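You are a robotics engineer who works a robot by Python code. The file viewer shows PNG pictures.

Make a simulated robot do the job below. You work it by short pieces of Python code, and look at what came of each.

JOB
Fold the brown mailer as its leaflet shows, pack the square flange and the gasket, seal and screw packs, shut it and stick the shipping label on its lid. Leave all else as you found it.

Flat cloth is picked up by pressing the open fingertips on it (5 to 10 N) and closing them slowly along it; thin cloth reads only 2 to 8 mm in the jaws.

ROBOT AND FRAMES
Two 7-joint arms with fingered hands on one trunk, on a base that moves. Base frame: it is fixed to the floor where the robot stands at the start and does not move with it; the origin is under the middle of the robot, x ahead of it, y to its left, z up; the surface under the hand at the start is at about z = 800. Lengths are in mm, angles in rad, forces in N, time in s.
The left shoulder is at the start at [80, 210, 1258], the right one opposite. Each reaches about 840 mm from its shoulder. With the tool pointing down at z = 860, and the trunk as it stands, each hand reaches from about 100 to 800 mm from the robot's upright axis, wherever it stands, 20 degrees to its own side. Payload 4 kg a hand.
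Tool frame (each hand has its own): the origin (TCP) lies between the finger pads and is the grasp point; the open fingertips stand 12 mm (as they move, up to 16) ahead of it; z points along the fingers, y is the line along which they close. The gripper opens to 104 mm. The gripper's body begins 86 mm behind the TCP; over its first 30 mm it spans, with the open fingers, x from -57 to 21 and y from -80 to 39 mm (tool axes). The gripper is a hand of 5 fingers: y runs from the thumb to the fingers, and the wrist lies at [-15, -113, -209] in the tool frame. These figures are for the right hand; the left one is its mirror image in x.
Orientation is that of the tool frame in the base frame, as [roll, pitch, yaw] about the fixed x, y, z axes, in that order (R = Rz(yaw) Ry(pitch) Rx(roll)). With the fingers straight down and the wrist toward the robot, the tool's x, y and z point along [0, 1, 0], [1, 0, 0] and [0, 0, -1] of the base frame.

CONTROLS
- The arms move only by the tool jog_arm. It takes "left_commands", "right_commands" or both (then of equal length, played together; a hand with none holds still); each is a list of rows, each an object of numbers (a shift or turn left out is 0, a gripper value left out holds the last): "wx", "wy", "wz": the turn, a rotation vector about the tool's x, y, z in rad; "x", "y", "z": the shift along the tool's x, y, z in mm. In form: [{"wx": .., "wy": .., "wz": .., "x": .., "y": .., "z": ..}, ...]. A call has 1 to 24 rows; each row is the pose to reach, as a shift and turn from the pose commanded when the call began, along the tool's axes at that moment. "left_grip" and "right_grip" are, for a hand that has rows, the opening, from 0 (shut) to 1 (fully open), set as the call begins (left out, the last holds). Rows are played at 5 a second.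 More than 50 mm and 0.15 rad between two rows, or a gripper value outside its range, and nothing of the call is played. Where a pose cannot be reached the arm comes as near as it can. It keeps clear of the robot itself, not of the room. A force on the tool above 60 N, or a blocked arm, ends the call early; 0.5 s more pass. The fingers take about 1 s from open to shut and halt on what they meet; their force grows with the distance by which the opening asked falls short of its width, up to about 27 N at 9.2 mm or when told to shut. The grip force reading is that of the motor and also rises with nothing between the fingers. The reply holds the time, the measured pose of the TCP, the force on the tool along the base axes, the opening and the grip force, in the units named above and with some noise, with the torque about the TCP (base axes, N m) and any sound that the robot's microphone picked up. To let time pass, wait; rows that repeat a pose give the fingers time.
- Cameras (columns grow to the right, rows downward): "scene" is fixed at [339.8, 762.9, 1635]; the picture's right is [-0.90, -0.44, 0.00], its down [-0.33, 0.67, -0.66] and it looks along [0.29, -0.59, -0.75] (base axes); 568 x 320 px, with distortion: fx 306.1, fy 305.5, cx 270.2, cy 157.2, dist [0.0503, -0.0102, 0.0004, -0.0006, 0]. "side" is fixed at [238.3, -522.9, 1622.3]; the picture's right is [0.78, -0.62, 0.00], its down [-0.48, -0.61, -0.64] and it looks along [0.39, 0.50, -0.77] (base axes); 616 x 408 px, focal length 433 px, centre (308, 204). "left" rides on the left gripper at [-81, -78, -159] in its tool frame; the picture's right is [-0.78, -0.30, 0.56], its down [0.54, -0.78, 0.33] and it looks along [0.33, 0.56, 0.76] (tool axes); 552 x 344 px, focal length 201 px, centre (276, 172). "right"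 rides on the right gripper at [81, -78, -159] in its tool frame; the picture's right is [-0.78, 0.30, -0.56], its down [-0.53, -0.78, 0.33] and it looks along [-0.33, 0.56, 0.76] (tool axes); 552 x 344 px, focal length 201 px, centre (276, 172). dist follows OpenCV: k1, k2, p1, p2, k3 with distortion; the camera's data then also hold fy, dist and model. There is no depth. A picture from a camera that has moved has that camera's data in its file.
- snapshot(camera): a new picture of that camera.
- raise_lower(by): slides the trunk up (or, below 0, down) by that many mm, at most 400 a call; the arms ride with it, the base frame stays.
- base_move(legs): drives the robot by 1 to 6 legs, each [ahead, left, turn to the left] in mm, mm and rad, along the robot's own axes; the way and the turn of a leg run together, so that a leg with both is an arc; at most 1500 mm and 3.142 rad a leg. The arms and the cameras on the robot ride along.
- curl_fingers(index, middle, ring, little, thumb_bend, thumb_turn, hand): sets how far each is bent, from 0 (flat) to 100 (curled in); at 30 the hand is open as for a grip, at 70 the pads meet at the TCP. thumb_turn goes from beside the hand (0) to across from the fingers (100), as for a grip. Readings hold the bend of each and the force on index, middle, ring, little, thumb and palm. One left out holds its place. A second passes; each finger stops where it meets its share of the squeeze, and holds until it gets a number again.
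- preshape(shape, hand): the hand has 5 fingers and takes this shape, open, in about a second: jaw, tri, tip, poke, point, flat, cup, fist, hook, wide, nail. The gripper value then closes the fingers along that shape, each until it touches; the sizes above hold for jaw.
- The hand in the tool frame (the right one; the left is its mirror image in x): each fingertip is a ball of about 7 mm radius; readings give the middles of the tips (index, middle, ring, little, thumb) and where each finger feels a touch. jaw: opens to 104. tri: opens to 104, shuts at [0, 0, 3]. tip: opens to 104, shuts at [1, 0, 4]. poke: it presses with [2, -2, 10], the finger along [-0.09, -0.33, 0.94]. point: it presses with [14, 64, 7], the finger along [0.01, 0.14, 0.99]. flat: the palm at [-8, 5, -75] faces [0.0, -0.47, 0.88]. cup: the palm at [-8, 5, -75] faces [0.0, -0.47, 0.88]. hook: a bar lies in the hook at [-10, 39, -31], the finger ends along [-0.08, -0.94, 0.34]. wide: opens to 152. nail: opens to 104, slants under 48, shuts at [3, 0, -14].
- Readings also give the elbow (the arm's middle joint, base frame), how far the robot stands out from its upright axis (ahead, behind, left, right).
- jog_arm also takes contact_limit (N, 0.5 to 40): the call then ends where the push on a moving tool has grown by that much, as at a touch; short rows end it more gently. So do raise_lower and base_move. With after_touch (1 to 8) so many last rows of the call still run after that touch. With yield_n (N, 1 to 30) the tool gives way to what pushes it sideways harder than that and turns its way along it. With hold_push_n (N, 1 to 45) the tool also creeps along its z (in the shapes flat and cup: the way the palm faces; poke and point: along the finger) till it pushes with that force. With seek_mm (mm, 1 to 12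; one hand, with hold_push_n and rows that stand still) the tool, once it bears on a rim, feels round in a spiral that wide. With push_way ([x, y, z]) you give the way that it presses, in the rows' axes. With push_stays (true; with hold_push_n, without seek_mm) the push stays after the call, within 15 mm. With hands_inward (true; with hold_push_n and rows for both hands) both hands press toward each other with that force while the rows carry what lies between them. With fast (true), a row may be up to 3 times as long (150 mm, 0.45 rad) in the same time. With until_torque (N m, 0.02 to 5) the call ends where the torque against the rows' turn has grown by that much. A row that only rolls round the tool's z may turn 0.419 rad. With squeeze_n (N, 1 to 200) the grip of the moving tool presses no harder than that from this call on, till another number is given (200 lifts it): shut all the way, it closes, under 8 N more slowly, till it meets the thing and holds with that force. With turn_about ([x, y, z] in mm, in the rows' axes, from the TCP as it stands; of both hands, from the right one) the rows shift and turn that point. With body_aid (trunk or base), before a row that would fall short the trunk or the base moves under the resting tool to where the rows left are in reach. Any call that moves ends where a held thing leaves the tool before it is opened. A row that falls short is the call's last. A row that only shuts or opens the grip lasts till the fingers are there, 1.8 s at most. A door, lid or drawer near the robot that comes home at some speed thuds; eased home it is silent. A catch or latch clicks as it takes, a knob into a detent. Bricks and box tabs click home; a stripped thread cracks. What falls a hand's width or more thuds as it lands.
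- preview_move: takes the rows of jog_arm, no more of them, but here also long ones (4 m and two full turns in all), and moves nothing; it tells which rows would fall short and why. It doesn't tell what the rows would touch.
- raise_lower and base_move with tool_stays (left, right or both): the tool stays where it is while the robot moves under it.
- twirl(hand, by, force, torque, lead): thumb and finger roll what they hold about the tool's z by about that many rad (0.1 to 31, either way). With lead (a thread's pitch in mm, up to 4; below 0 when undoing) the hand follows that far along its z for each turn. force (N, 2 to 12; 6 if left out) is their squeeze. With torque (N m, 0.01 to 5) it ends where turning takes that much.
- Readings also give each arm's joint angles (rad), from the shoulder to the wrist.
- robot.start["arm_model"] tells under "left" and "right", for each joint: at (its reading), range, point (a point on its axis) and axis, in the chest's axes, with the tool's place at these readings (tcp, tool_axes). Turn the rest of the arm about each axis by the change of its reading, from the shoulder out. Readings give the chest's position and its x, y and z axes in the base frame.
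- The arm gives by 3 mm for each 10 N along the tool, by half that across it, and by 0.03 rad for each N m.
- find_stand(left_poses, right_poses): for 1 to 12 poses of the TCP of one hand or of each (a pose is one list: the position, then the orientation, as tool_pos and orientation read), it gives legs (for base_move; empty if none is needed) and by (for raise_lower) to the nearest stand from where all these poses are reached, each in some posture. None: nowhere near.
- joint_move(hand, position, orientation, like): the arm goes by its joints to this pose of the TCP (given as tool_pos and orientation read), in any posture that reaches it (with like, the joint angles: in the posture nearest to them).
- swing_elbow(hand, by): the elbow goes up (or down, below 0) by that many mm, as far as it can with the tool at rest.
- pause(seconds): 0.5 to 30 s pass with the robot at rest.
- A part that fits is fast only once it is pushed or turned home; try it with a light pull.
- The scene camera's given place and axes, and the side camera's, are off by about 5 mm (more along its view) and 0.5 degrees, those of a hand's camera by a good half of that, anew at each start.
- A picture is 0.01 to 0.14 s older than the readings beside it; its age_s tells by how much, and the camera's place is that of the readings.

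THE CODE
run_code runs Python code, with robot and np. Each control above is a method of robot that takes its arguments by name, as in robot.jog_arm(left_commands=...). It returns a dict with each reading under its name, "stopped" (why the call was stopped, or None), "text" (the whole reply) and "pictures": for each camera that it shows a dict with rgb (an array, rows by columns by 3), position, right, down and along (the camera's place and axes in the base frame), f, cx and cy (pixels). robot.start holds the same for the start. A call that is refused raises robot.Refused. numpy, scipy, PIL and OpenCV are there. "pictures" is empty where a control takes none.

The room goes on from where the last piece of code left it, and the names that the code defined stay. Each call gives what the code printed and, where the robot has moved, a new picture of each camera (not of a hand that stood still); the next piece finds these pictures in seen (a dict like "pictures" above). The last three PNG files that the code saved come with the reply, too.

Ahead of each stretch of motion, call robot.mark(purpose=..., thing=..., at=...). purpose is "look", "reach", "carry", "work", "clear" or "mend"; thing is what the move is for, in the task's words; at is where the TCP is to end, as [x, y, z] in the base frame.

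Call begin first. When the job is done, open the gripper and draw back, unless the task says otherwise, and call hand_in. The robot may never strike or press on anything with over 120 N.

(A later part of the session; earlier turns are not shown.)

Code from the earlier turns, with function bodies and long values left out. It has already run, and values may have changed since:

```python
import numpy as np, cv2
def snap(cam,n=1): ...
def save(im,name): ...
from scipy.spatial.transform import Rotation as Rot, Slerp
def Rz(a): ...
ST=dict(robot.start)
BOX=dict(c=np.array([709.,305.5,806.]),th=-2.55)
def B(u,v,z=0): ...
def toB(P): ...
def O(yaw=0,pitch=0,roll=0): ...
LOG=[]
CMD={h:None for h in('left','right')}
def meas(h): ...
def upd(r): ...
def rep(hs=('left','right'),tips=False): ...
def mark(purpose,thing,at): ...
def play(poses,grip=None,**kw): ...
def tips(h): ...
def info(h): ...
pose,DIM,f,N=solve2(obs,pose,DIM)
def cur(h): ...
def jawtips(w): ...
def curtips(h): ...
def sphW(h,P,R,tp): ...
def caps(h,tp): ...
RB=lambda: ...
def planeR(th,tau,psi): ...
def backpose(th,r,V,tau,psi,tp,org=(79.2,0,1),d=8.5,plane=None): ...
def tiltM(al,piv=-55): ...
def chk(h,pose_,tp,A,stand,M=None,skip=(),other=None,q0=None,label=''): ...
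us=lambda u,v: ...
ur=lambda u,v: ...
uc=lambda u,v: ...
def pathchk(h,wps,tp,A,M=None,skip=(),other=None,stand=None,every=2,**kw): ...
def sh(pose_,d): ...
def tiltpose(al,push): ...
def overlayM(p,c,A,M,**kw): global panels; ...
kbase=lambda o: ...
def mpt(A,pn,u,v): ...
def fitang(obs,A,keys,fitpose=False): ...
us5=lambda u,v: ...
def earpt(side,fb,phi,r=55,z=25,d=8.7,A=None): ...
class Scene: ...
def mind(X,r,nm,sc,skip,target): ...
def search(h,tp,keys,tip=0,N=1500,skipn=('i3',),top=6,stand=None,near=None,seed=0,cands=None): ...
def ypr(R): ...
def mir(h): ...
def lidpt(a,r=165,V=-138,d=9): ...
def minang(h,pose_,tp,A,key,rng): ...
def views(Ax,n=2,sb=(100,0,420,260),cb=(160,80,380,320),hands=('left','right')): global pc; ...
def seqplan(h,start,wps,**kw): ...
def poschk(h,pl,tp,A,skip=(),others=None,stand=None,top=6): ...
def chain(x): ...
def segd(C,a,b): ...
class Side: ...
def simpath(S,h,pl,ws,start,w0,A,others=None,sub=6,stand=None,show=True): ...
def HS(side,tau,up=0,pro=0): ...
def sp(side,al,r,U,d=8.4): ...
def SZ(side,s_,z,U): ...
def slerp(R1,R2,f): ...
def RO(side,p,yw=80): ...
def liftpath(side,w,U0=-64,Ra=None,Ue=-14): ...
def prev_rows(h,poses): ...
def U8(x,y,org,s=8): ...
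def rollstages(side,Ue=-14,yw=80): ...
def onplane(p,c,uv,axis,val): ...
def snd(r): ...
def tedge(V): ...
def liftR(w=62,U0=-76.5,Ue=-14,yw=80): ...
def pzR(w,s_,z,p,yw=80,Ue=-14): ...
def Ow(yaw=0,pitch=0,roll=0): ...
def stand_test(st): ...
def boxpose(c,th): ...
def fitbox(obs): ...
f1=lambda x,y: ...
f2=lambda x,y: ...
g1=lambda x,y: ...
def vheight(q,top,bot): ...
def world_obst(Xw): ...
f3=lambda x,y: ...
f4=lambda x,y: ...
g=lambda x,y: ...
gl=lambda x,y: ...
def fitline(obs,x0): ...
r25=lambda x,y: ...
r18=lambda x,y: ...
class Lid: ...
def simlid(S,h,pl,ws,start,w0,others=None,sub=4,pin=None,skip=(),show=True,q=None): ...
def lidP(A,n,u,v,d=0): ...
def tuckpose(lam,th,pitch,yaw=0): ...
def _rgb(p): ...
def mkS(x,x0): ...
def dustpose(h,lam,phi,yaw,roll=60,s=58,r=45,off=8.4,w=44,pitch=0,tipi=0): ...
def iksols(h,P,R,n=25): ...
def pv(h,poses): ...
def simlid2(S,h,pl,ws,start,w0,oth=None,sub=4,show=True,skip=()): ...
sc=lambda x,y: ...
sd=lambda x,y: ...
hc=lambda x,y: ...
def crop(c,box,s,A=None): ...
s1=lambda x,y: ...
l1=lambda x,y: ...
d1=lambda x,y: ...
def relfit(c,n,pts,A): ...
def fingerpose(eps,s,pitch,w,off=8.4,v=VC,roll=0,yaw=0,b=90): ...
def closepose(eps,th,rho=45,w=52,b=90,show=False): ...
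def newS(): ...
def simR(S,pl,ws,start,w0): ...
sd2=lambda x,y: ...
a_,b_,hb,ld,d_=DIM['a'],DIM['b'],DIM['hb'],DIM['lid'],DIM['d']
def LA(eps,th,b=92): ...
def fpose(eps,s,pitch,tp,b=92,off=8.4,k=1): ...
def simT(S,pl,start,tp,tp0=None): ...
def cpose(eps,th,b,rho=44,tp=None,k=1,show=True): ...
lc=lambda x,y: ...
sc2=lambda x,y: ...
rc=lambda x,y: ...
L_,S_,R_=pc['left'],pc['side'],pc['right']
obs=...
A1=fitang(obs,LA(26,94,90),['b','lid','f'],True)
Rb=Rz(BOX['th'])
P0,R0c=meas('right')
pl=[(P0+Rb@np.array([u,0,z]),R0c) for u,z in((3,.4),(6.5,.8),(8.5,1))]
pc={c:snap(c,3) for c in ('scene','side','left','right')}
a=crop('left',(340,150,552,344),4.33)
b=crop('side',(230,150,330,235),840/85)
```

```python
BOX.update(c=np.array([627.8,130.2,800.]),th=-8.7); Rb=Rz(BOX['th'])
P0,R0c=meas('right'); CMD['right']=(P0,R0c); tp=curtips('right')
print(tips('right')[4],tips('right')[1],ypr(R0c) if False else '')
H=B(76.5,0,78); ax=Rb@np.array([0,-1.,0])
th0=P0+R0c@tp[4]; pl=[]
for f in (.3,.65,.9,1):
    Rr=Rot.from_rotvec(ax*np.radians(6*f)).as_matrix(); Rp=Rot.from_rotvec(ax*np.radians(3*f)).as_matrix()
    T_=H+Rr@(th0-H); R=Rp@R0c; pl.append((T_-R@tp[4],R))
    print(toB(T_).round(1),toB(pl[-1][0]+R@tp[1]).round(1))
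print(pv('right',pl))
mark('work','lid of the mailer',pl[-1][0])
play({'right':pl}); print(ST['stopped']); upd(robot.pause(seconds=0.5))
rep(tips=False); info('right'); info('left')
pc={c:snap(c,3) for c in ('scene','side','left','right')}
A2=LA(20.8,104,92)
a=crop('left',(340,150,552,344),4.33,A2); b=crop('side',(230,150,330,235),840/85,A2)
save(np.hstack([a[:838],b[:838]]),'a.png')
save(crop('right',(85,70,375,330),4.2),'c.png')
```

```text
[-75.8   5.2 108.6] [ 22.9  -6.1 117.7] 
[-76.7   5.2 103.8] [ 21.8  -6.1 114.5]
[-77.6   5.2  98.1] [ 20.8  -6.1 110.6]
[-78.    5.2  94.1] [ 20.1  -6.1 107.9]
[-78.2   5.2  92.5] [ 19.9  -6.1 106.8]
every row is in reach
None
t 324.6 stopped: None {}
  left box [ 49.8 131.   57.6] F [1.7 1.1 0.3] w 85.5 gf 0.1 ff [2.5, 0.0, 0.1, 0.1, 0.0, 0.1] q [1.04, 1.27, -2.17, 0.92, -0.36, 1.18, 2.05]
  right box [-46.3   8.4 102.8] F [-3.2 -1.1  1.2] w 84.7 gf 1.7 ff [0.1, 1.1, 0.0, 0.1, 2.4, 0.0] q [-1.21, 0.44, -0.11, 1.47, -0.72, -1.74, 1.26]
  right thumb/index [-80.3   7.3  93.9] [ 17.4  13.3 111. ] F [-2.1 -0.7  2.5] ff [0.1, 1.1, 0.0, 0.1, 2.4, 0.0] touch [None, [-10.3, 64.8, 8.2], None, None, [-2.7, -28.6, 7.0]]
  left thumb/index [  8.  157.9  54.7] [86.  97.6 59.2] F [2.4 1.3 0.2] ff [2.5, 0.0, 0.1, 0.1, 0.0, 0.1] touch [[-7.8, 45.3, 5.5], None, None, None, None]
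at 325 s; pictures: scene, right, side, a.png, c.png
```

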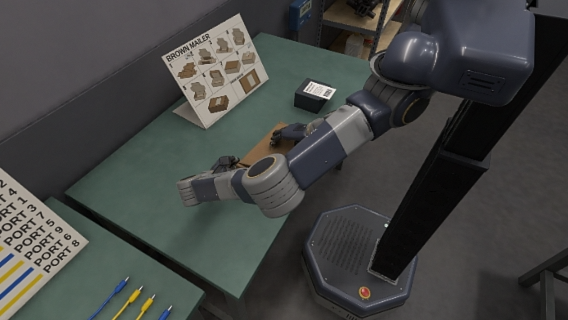

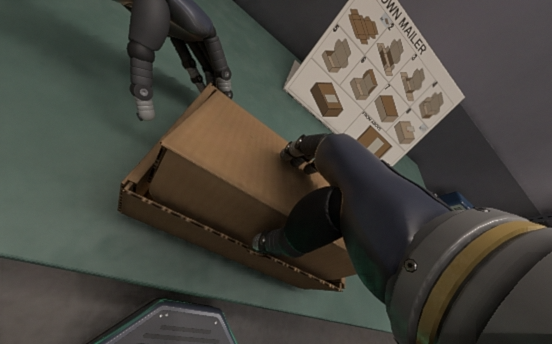

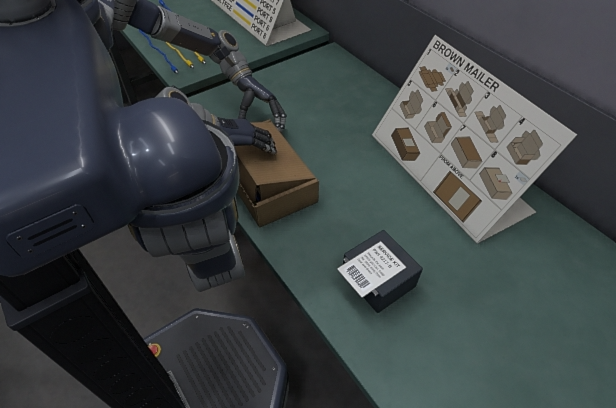

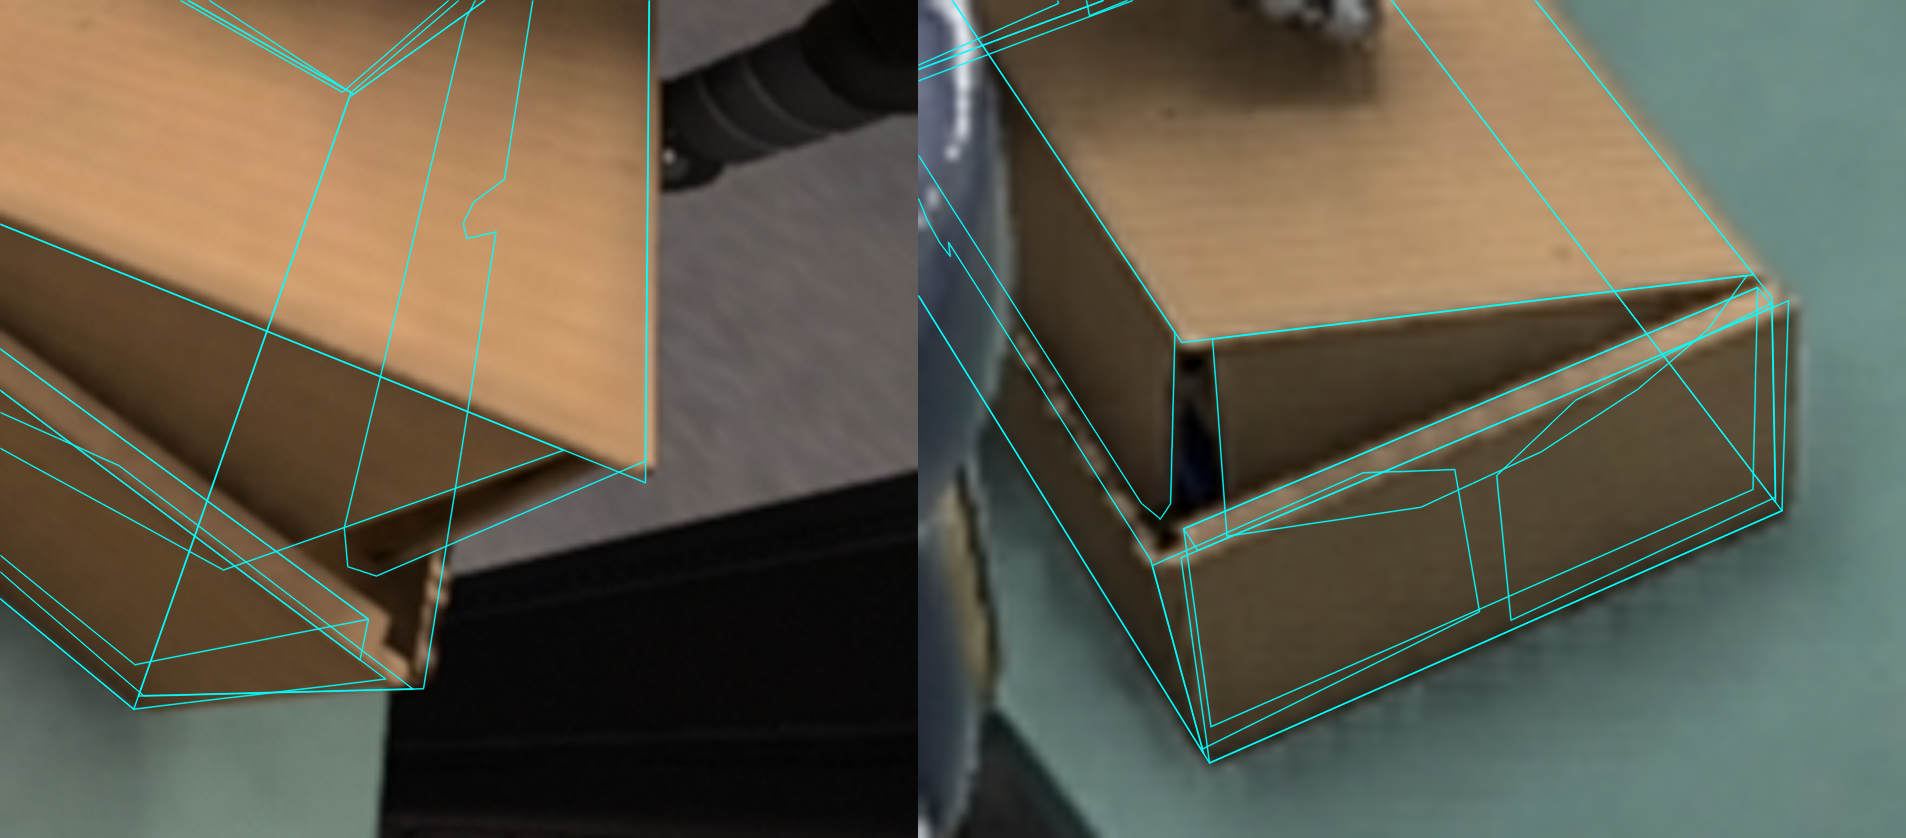

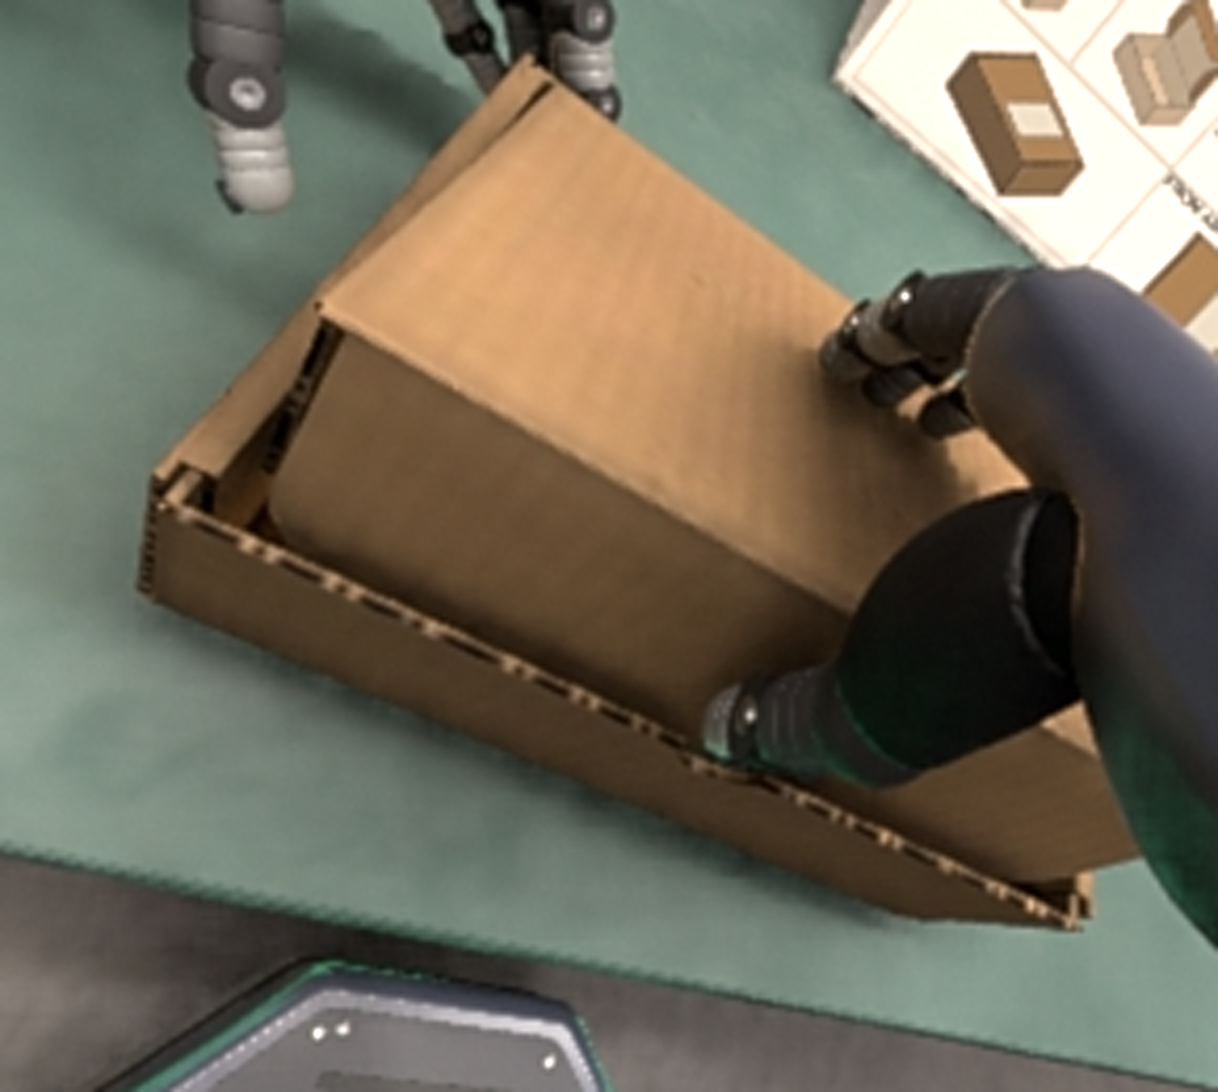

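```python
P0,R0c=meas('right'); CMD['right']=(P0,R0c)
zz=Rb.T@R0c[:,2]; print('pitch',np.degrees(np.arctan2(zz[0],-zz[2])))
Pf=B(-44,8,92.5); Rf=O(0,0,0); sl=Slerp([0,1],Rot.from_matrix([R0c,Rf]))
pl=[(P0+(Pf-P0)*f,sl([g]).as_matrix()[0]) for f,g in((.12,.25),(.32,.5),(.58,.75),(.85,.93),(1,1))]
tj_=jawtips(104)
for p in pl: print(toB(p[0]).round(1),'mid',toB(p[0]+p[1]@tj_[1]).round(1),'thumb',toB(p[0]+p[1]@tj_[4]).round(1))
print(pv('right',pl))
mark('work','lid of the mailer',pl[-1][0])
play({'right':pl},grip={'right':1.0}); print(ST['stopped']); snd() if False else None
print({k:v for k,v in LOG[-1].items() if 'sound' in k or 'hear' in k})
rep(tips=True); info('right'); info('left')
A2=LA(4,90,91)
views(A2,3,sb=(210,70,370,230),cb=(200,90,320,210),hands=('left','right'))
```

```text
pitch 6.731513982705931
[-46.    8.3 101.6] mid [ 12.8  -3.9 102.8] thumb [-104.8   10.1   94.4]
[-45.6   8.3  99.5] mid [13.4 -3.5 99. ] thumb [-104.5    9.5   94. ]
[-45.    8.2  96.8] mid [14.  -3.1 94.6] thumb [-104.1    8.9   93.1]
[-44.3   8.1  94. ] mid [14.7 -2.8 90.5] thumb [-103.5    8.4   91.6]
[-44.    8.   92.5] mid [15.  -2.7 88.5] thumb [-103.2    8.2   90.5]
every row is in reach
None
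{}
t 326.1 stopped: None {}
  left box [ 49.2 130.6  57.3] F [1.8 1.  0.3] w 84.6 gf 0.1 ff [1.1, 0.0, 0.1, 0.0, 0.0, 0.0] q [1.04, 1.27, -2.17, 0.92, -0.36, 1.18, 2.05]
    tips tool [[-6.8, 47.7, 3.8], [11.0, 49.5, 4.6], [28.1, 50.5, -0.1], [42.1, 48.3, -14.9], [0.8, -49.6, 3.3]] 
    tips box [[83.9, 97.1, 59.4], [92.3, 105.9, 46.2], [102.0, 117.9, 37.4], [111.9, 135.8, 38.0], [7.6, 157.7, 54.4]]
  right box [-41.7   9.4  93.4] F [ 1.6 -0.3  4. ] w 98.0 gf 0.0 ff [0.0, 3.8, 0.0, 0.0, 0.0, 0.0] q [-1.17, 0.44, -0.07, 1.48, -0.62, -1.71, 1.19]
    tips tool [[5.8, 58.2, 3.0], [-11.3, 58.4, 3.8], [-27.0, 59.9, -0.1], [-43.2, 56.9, -18.8], [1.1, -60.1, 0.4]] 
    tips box [[16.6, 15.0, 91.2], [16.7, -2.1, 90.3], [18.1, -17.8, 94.2], [14.8, -34.1, 112.7], [-101.8, 10.7, 92.2]]
  right thumb/index [-101.8   10.7   92.2] [16.6 15.  91.2] F [ 1.6 -0.3  4. ] ff [0.0, 3.8, 0.0, 0.0, 0.0, 0.0] touch [None, [-10.7, 60.7, 12.4], None, None, None]
  left thumb/index [  7.6 157.7  54.4] [83.9 97.1 59.4] F [1.8 1.  0.3] ff [1.1, 0.0, 0.1, 0.0, 0.0, 0.0] touch [[-8.8, 42.9, 6.3], None, None, None, None]
at 327 s; pictures: scene, right, side, a.png, c.png
```

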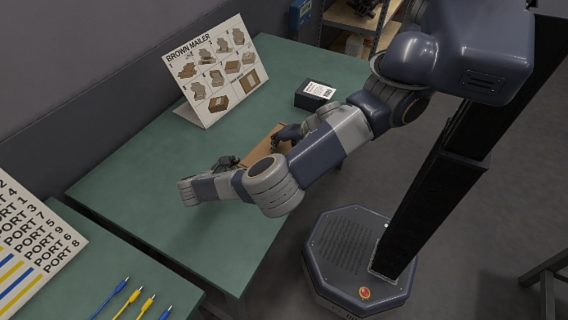

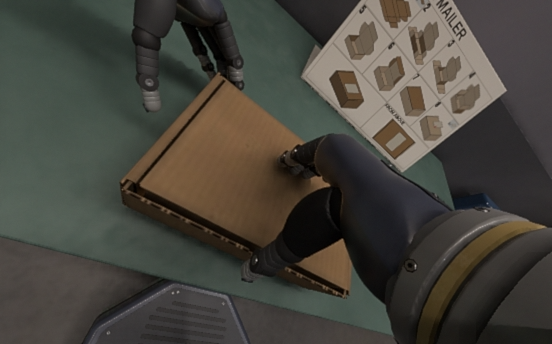

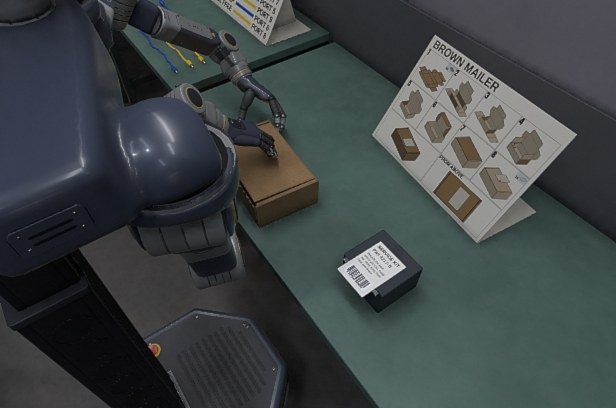

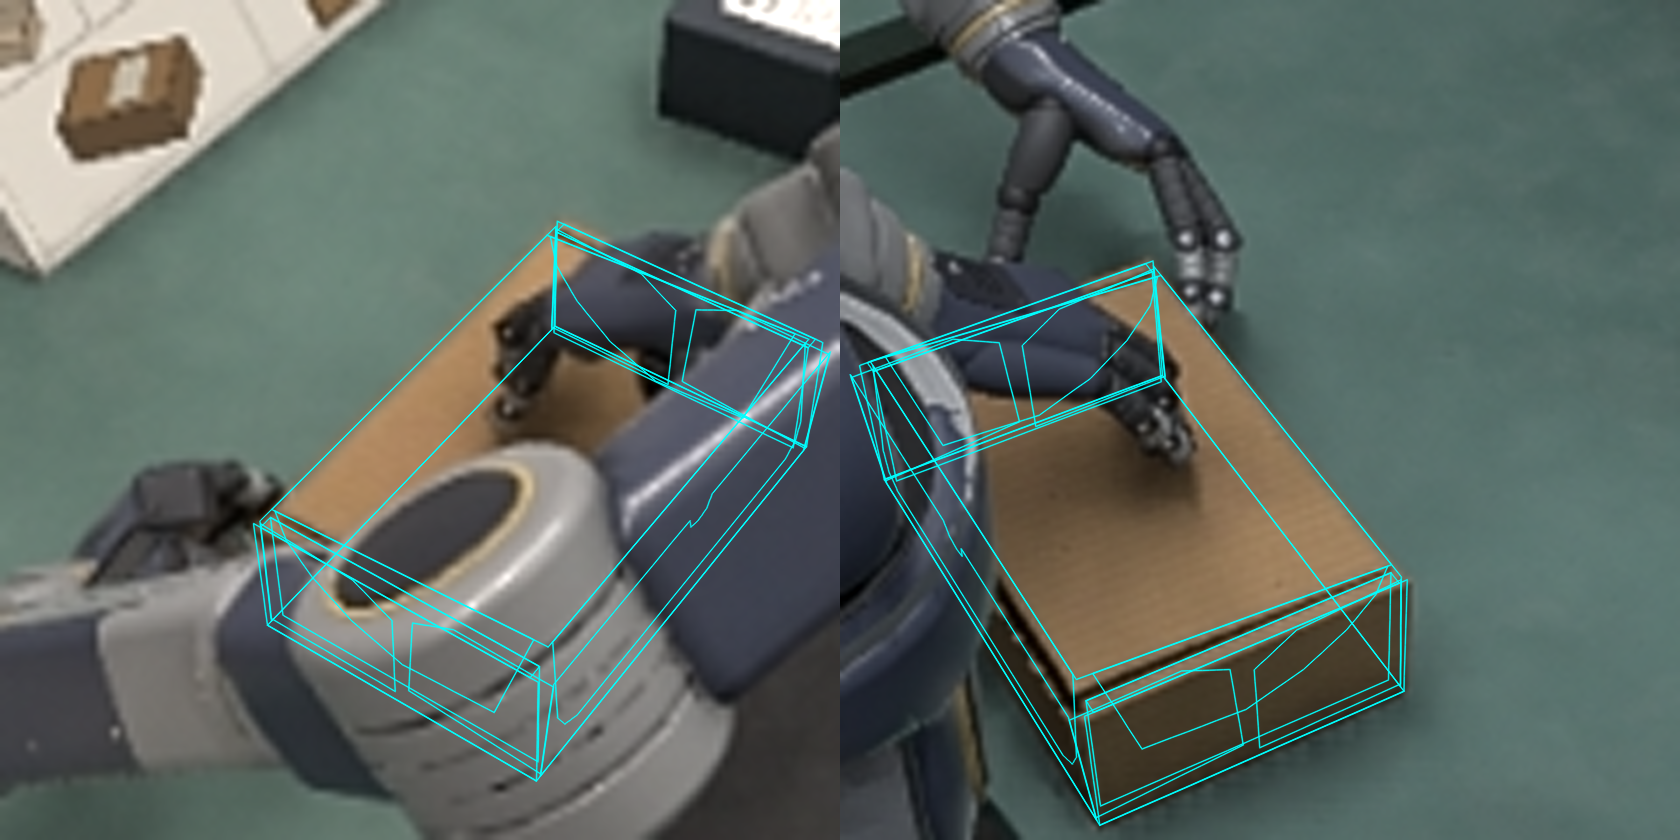

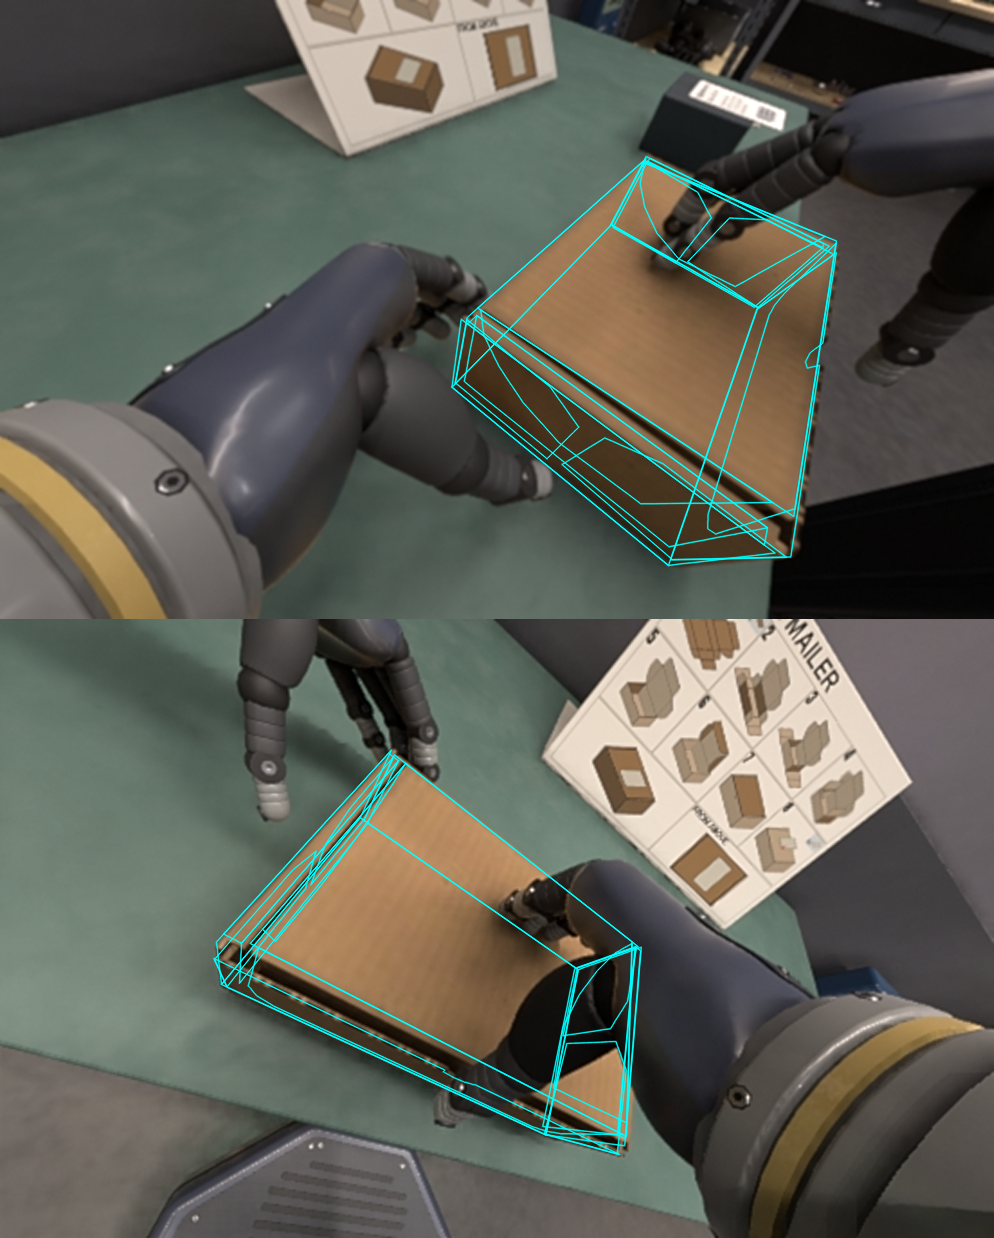

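```python
mark('work','lid of the mailer',B(-42,9,88))
r=upd(robot.jog_arm(right_commands=[{}]*5,hold_push_n=14)); CMD['right']=None
print({k:v for k,v in r.items() if 'sound' in k or 'hear' in k}); print([l for l in r['text'].split('\n') if not l.startswith(('left_','right_'))])
rep(tips=True); info('right'); info('left')
A2=LA(0,89,91)
views(A2,3,sb=(210,70,370,230),cb=(200,90,320,210),hands=('left','right'))
save(np.hstack([crop('left',(240,70,480,330),3.23)[:838],crop('side',(230,150,330,235),840/85)[:838]]),'b.png')
```

```text
{}
['time_s: 328.5', "right joints allow a turn about the tool's z of: [2.094, -4.363]", 'trunk travel left (down, up): [-634.0, 206.0]', 'robot x, y, heading: [246.1, 2.9, -0.049]', 'stands out: [521.0, 270.0, 530.0, 294.0]', 'chest position: [248.2, 4.5, 1258.9]', 'chest axes: [[0.9988, -0.0488, -0.0004], [0.0488, 0.9988, -0.0013], [0.0005, 0.0013, 1.0]]']
t 328.5 stopped: None {}
  left box [ 46.6 129.4  57.8] F [ 0.2  0.  -0.2] w 84.6 gf 0.0 ff [0.0, 0.0, 0.0, 0.0, 0.1, 0.1] q [1.03, 1.27, -2.17, 0.92, -0.36, 1.19, 2.05]
    tips tool [[-5.3, 48.4, 3.9], [11.0, 49.5, 4.6], [28.1, 50.5, -0.1], [41.8, 49.5, -14.9], [0.8, -49.6, 3.3]] 
    tips box [[82.4, 96.3, 58.8], [89.7, 104.7, 46.7], [99.3, 116.7, 37.9], [110.1, 133.8, 38.7], [5.0, 156.5, 54.9]]
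  right box [-43.8   8.5  88.4] F [-3.8 -1.3 12.2] w 96.6 gf 0.1 ff [0.0, 12.5, 0.0, 0.0, 0.1, 0.0] q [-1.18, 0.44, -0.07, 1.46, -0.63, -1.7, 1.21]
    tips tool [[6.3, 57.4, 3.1], [-10.5, 58.4, 2.4], [-27.0, 59.9, -0.1], [-43.2, 56.9, -18.8], [1.1, -60.1, 0.4]] 
    tips box [[13.7, 14.3, 86.9], [14.6, -2.5, 87.6], [15.9, -19.0, 90.1], [12.2, -35.2, 108.7], [-103.8, 10.1, 86.3]]
  right thumb/index [-103.8   10.1   86.3] [13.7 14.3 86.9] F [-2.  -0.6  8. ] ff [0.0, 12.5, 0.0, 0.0, 0.1, 0.0] touch [None, [-10.7, 59.8, 10.6], None, None, None]
  left thumb/index [  5.  156.5  54.9] [82.4 96.3 58.8] F [0.  0.1 0. ] ff [0.0, 0.0, 0.0, 0.0, 0.1, 0.1] touch None
at 330 s; pictures: scene, right, side, a.png, c.png, b.png
```

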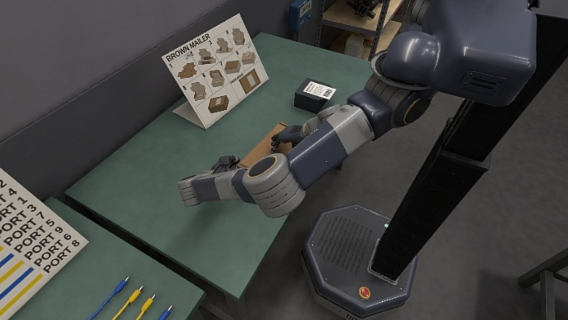

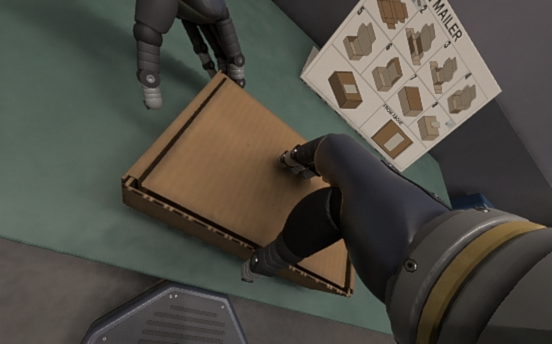

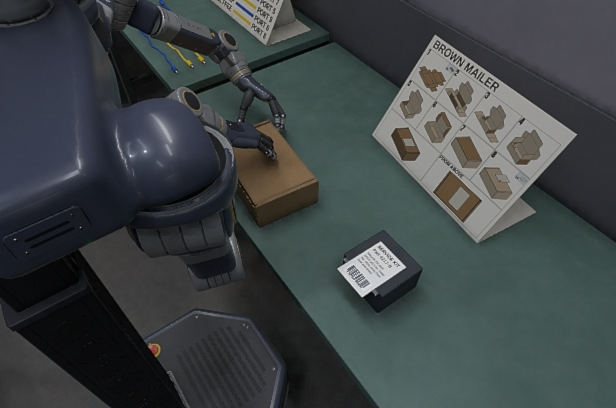

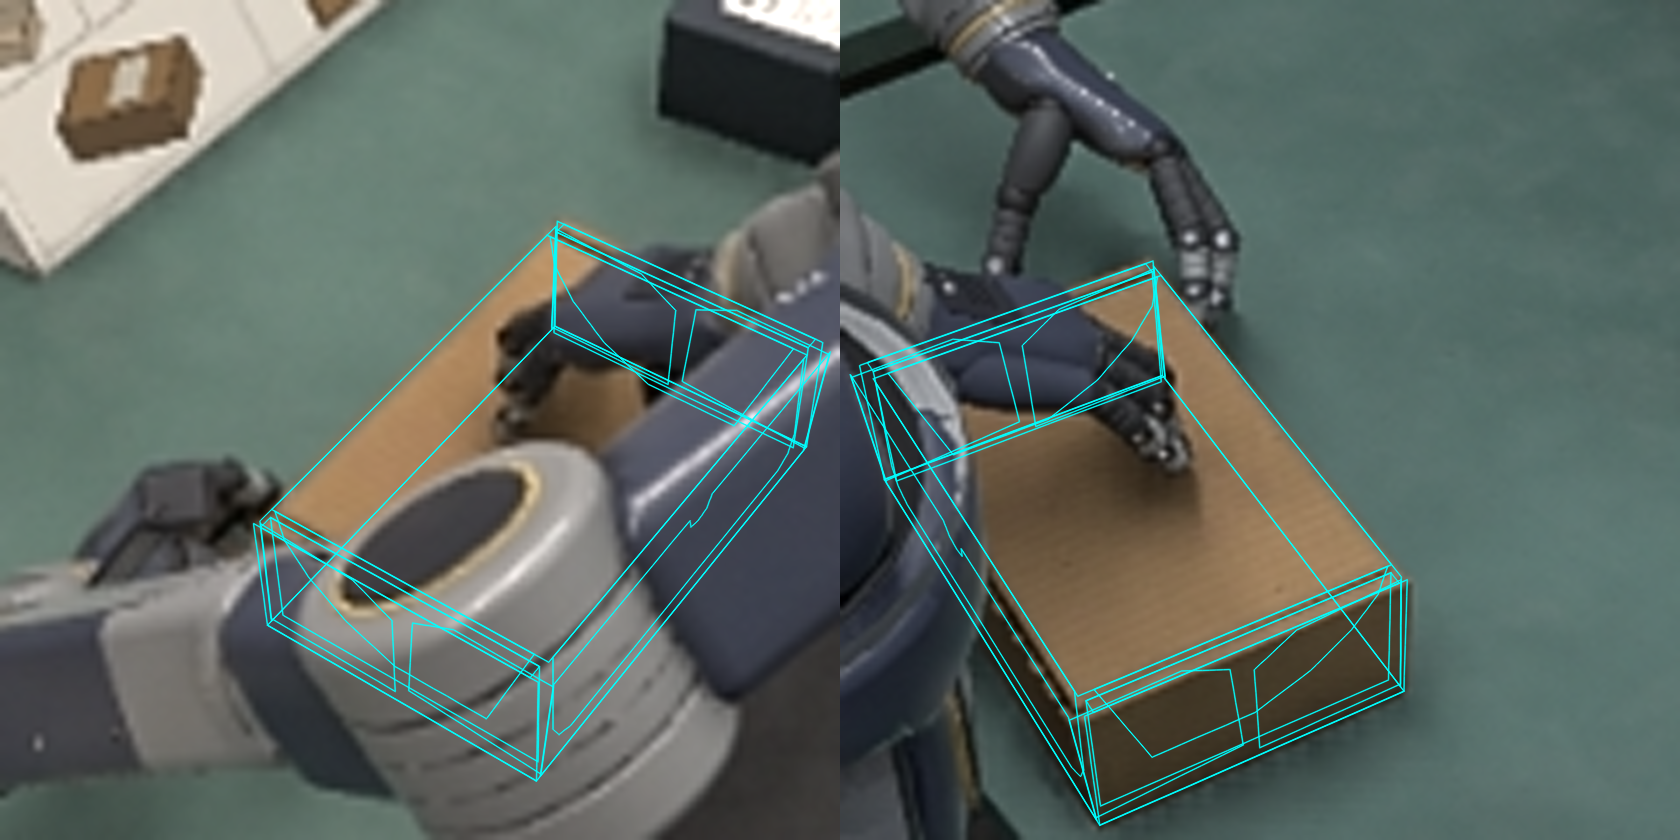

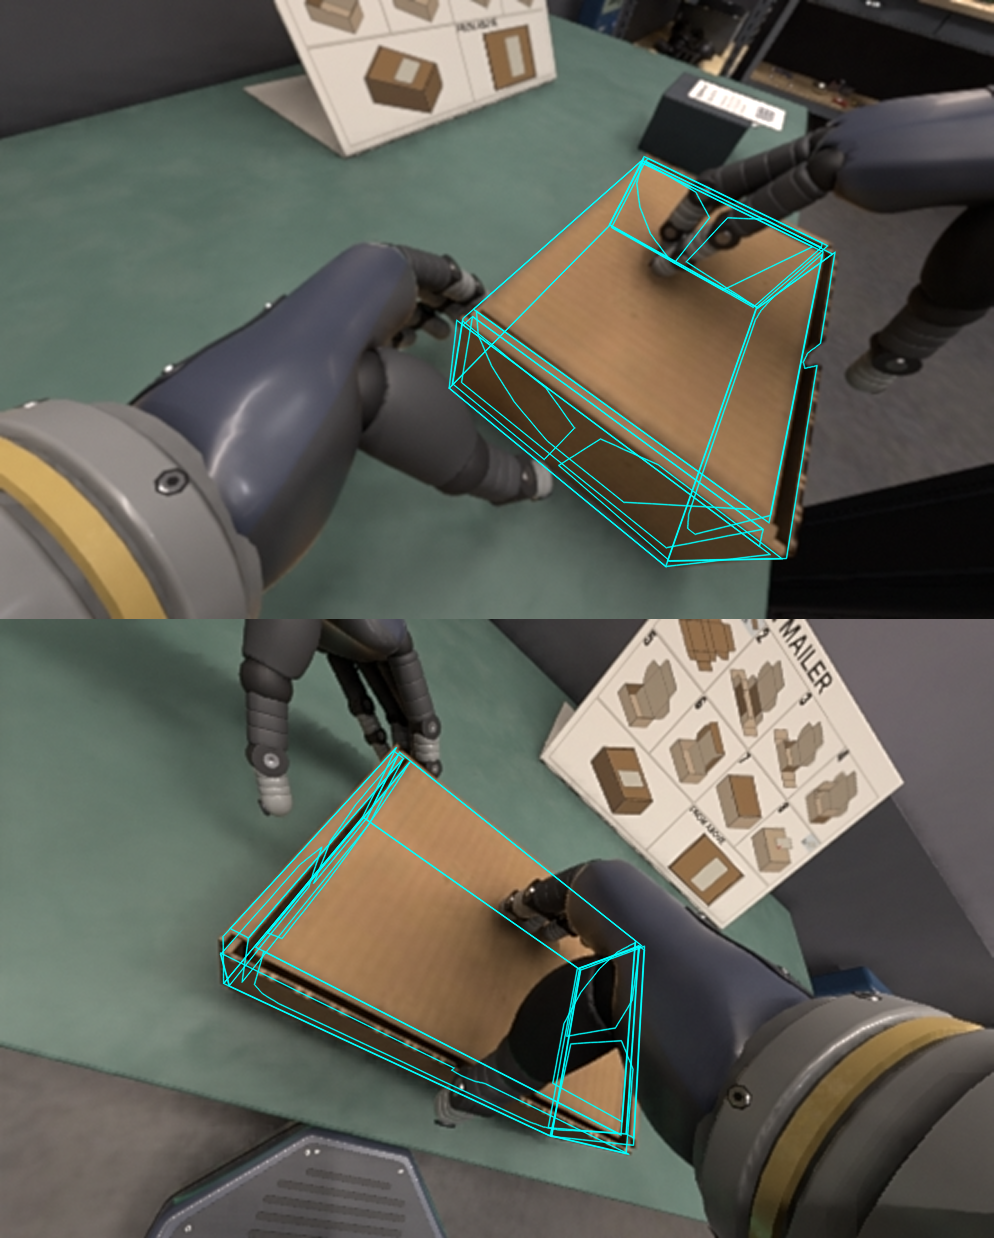

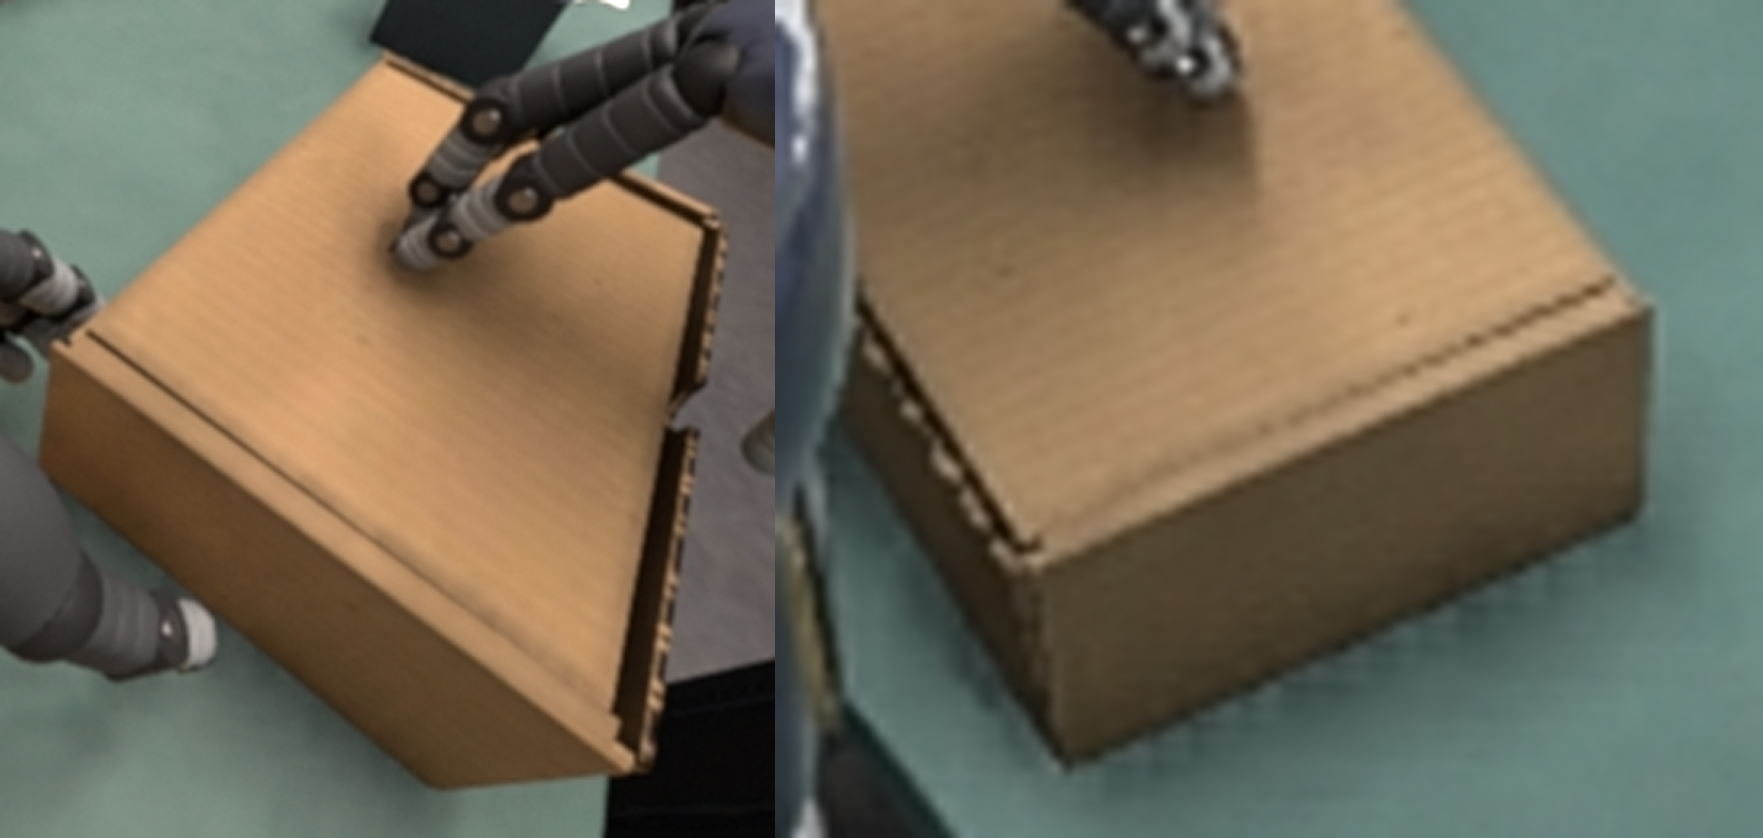

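```python
P0,R0c=meas('right'); CMD['right']=(P0-[0,0,3],R0c)
pl=[(P0+[0,0,z],R0c) for z in (2,8,16)]
mark('clear','lid of the mailer',pl[-1][0])
play({'right':pl}); print(ST['stopped']); upd(robot.pause(seconds=1.0))
rep(); info('right'); info('left')
views(A2,3,sb=(210,70,370,230),cb=(200,90,320,210),hands=('left','right'))
save(np.hstack([crop('left',(240,70,480,330),3.23)[:838],crop('side',(230,150,330,235),840/85)[:838]]),'b.png')
```

```text
None
t 331.7 stopped: None {}
  left box [ 47.8 129.6  57.2] F [ 0.3 -0.6  0.2] w 85.4 gf 0.1 ff [0.6, 0.0, 0.1, 0.0, 0.1, 0.1] q [1.04, 1.27, -2.17, 0.92, -0.36, 1.18, 2.05]
  right box [-43.2   9.6  99.7] F [-0.6 -0.7 -0.2] w 98.0 gf 0.1 ff [0.0, 0.0, 0.1, 0.0, 0.0, 0.0] q [-1.17, 0.46, -0.07, 1.49, -0.61, -1.74, 1.17]
  right thumb/index [-103.3   10.9   99.1] [14.2 15.6 96.8] F [ 0.  -0.   0.3] ff [0.0, 0.0, 0.1, 0.0, 0.0, 0.0] touch None
  left thumb/index [  6.2 156.7  54.3] [83.7 96.4 58.5] F [ 0.7 -0.2  0.1] ff [0.6, 0.0, 0.1, 0.0, 0.1, 0.1] touch [[-8.1, 43.7, 6.0], None, None, None, None]
at 333 s; pictures: scene, right, side, a.png, c.png, b.png
```

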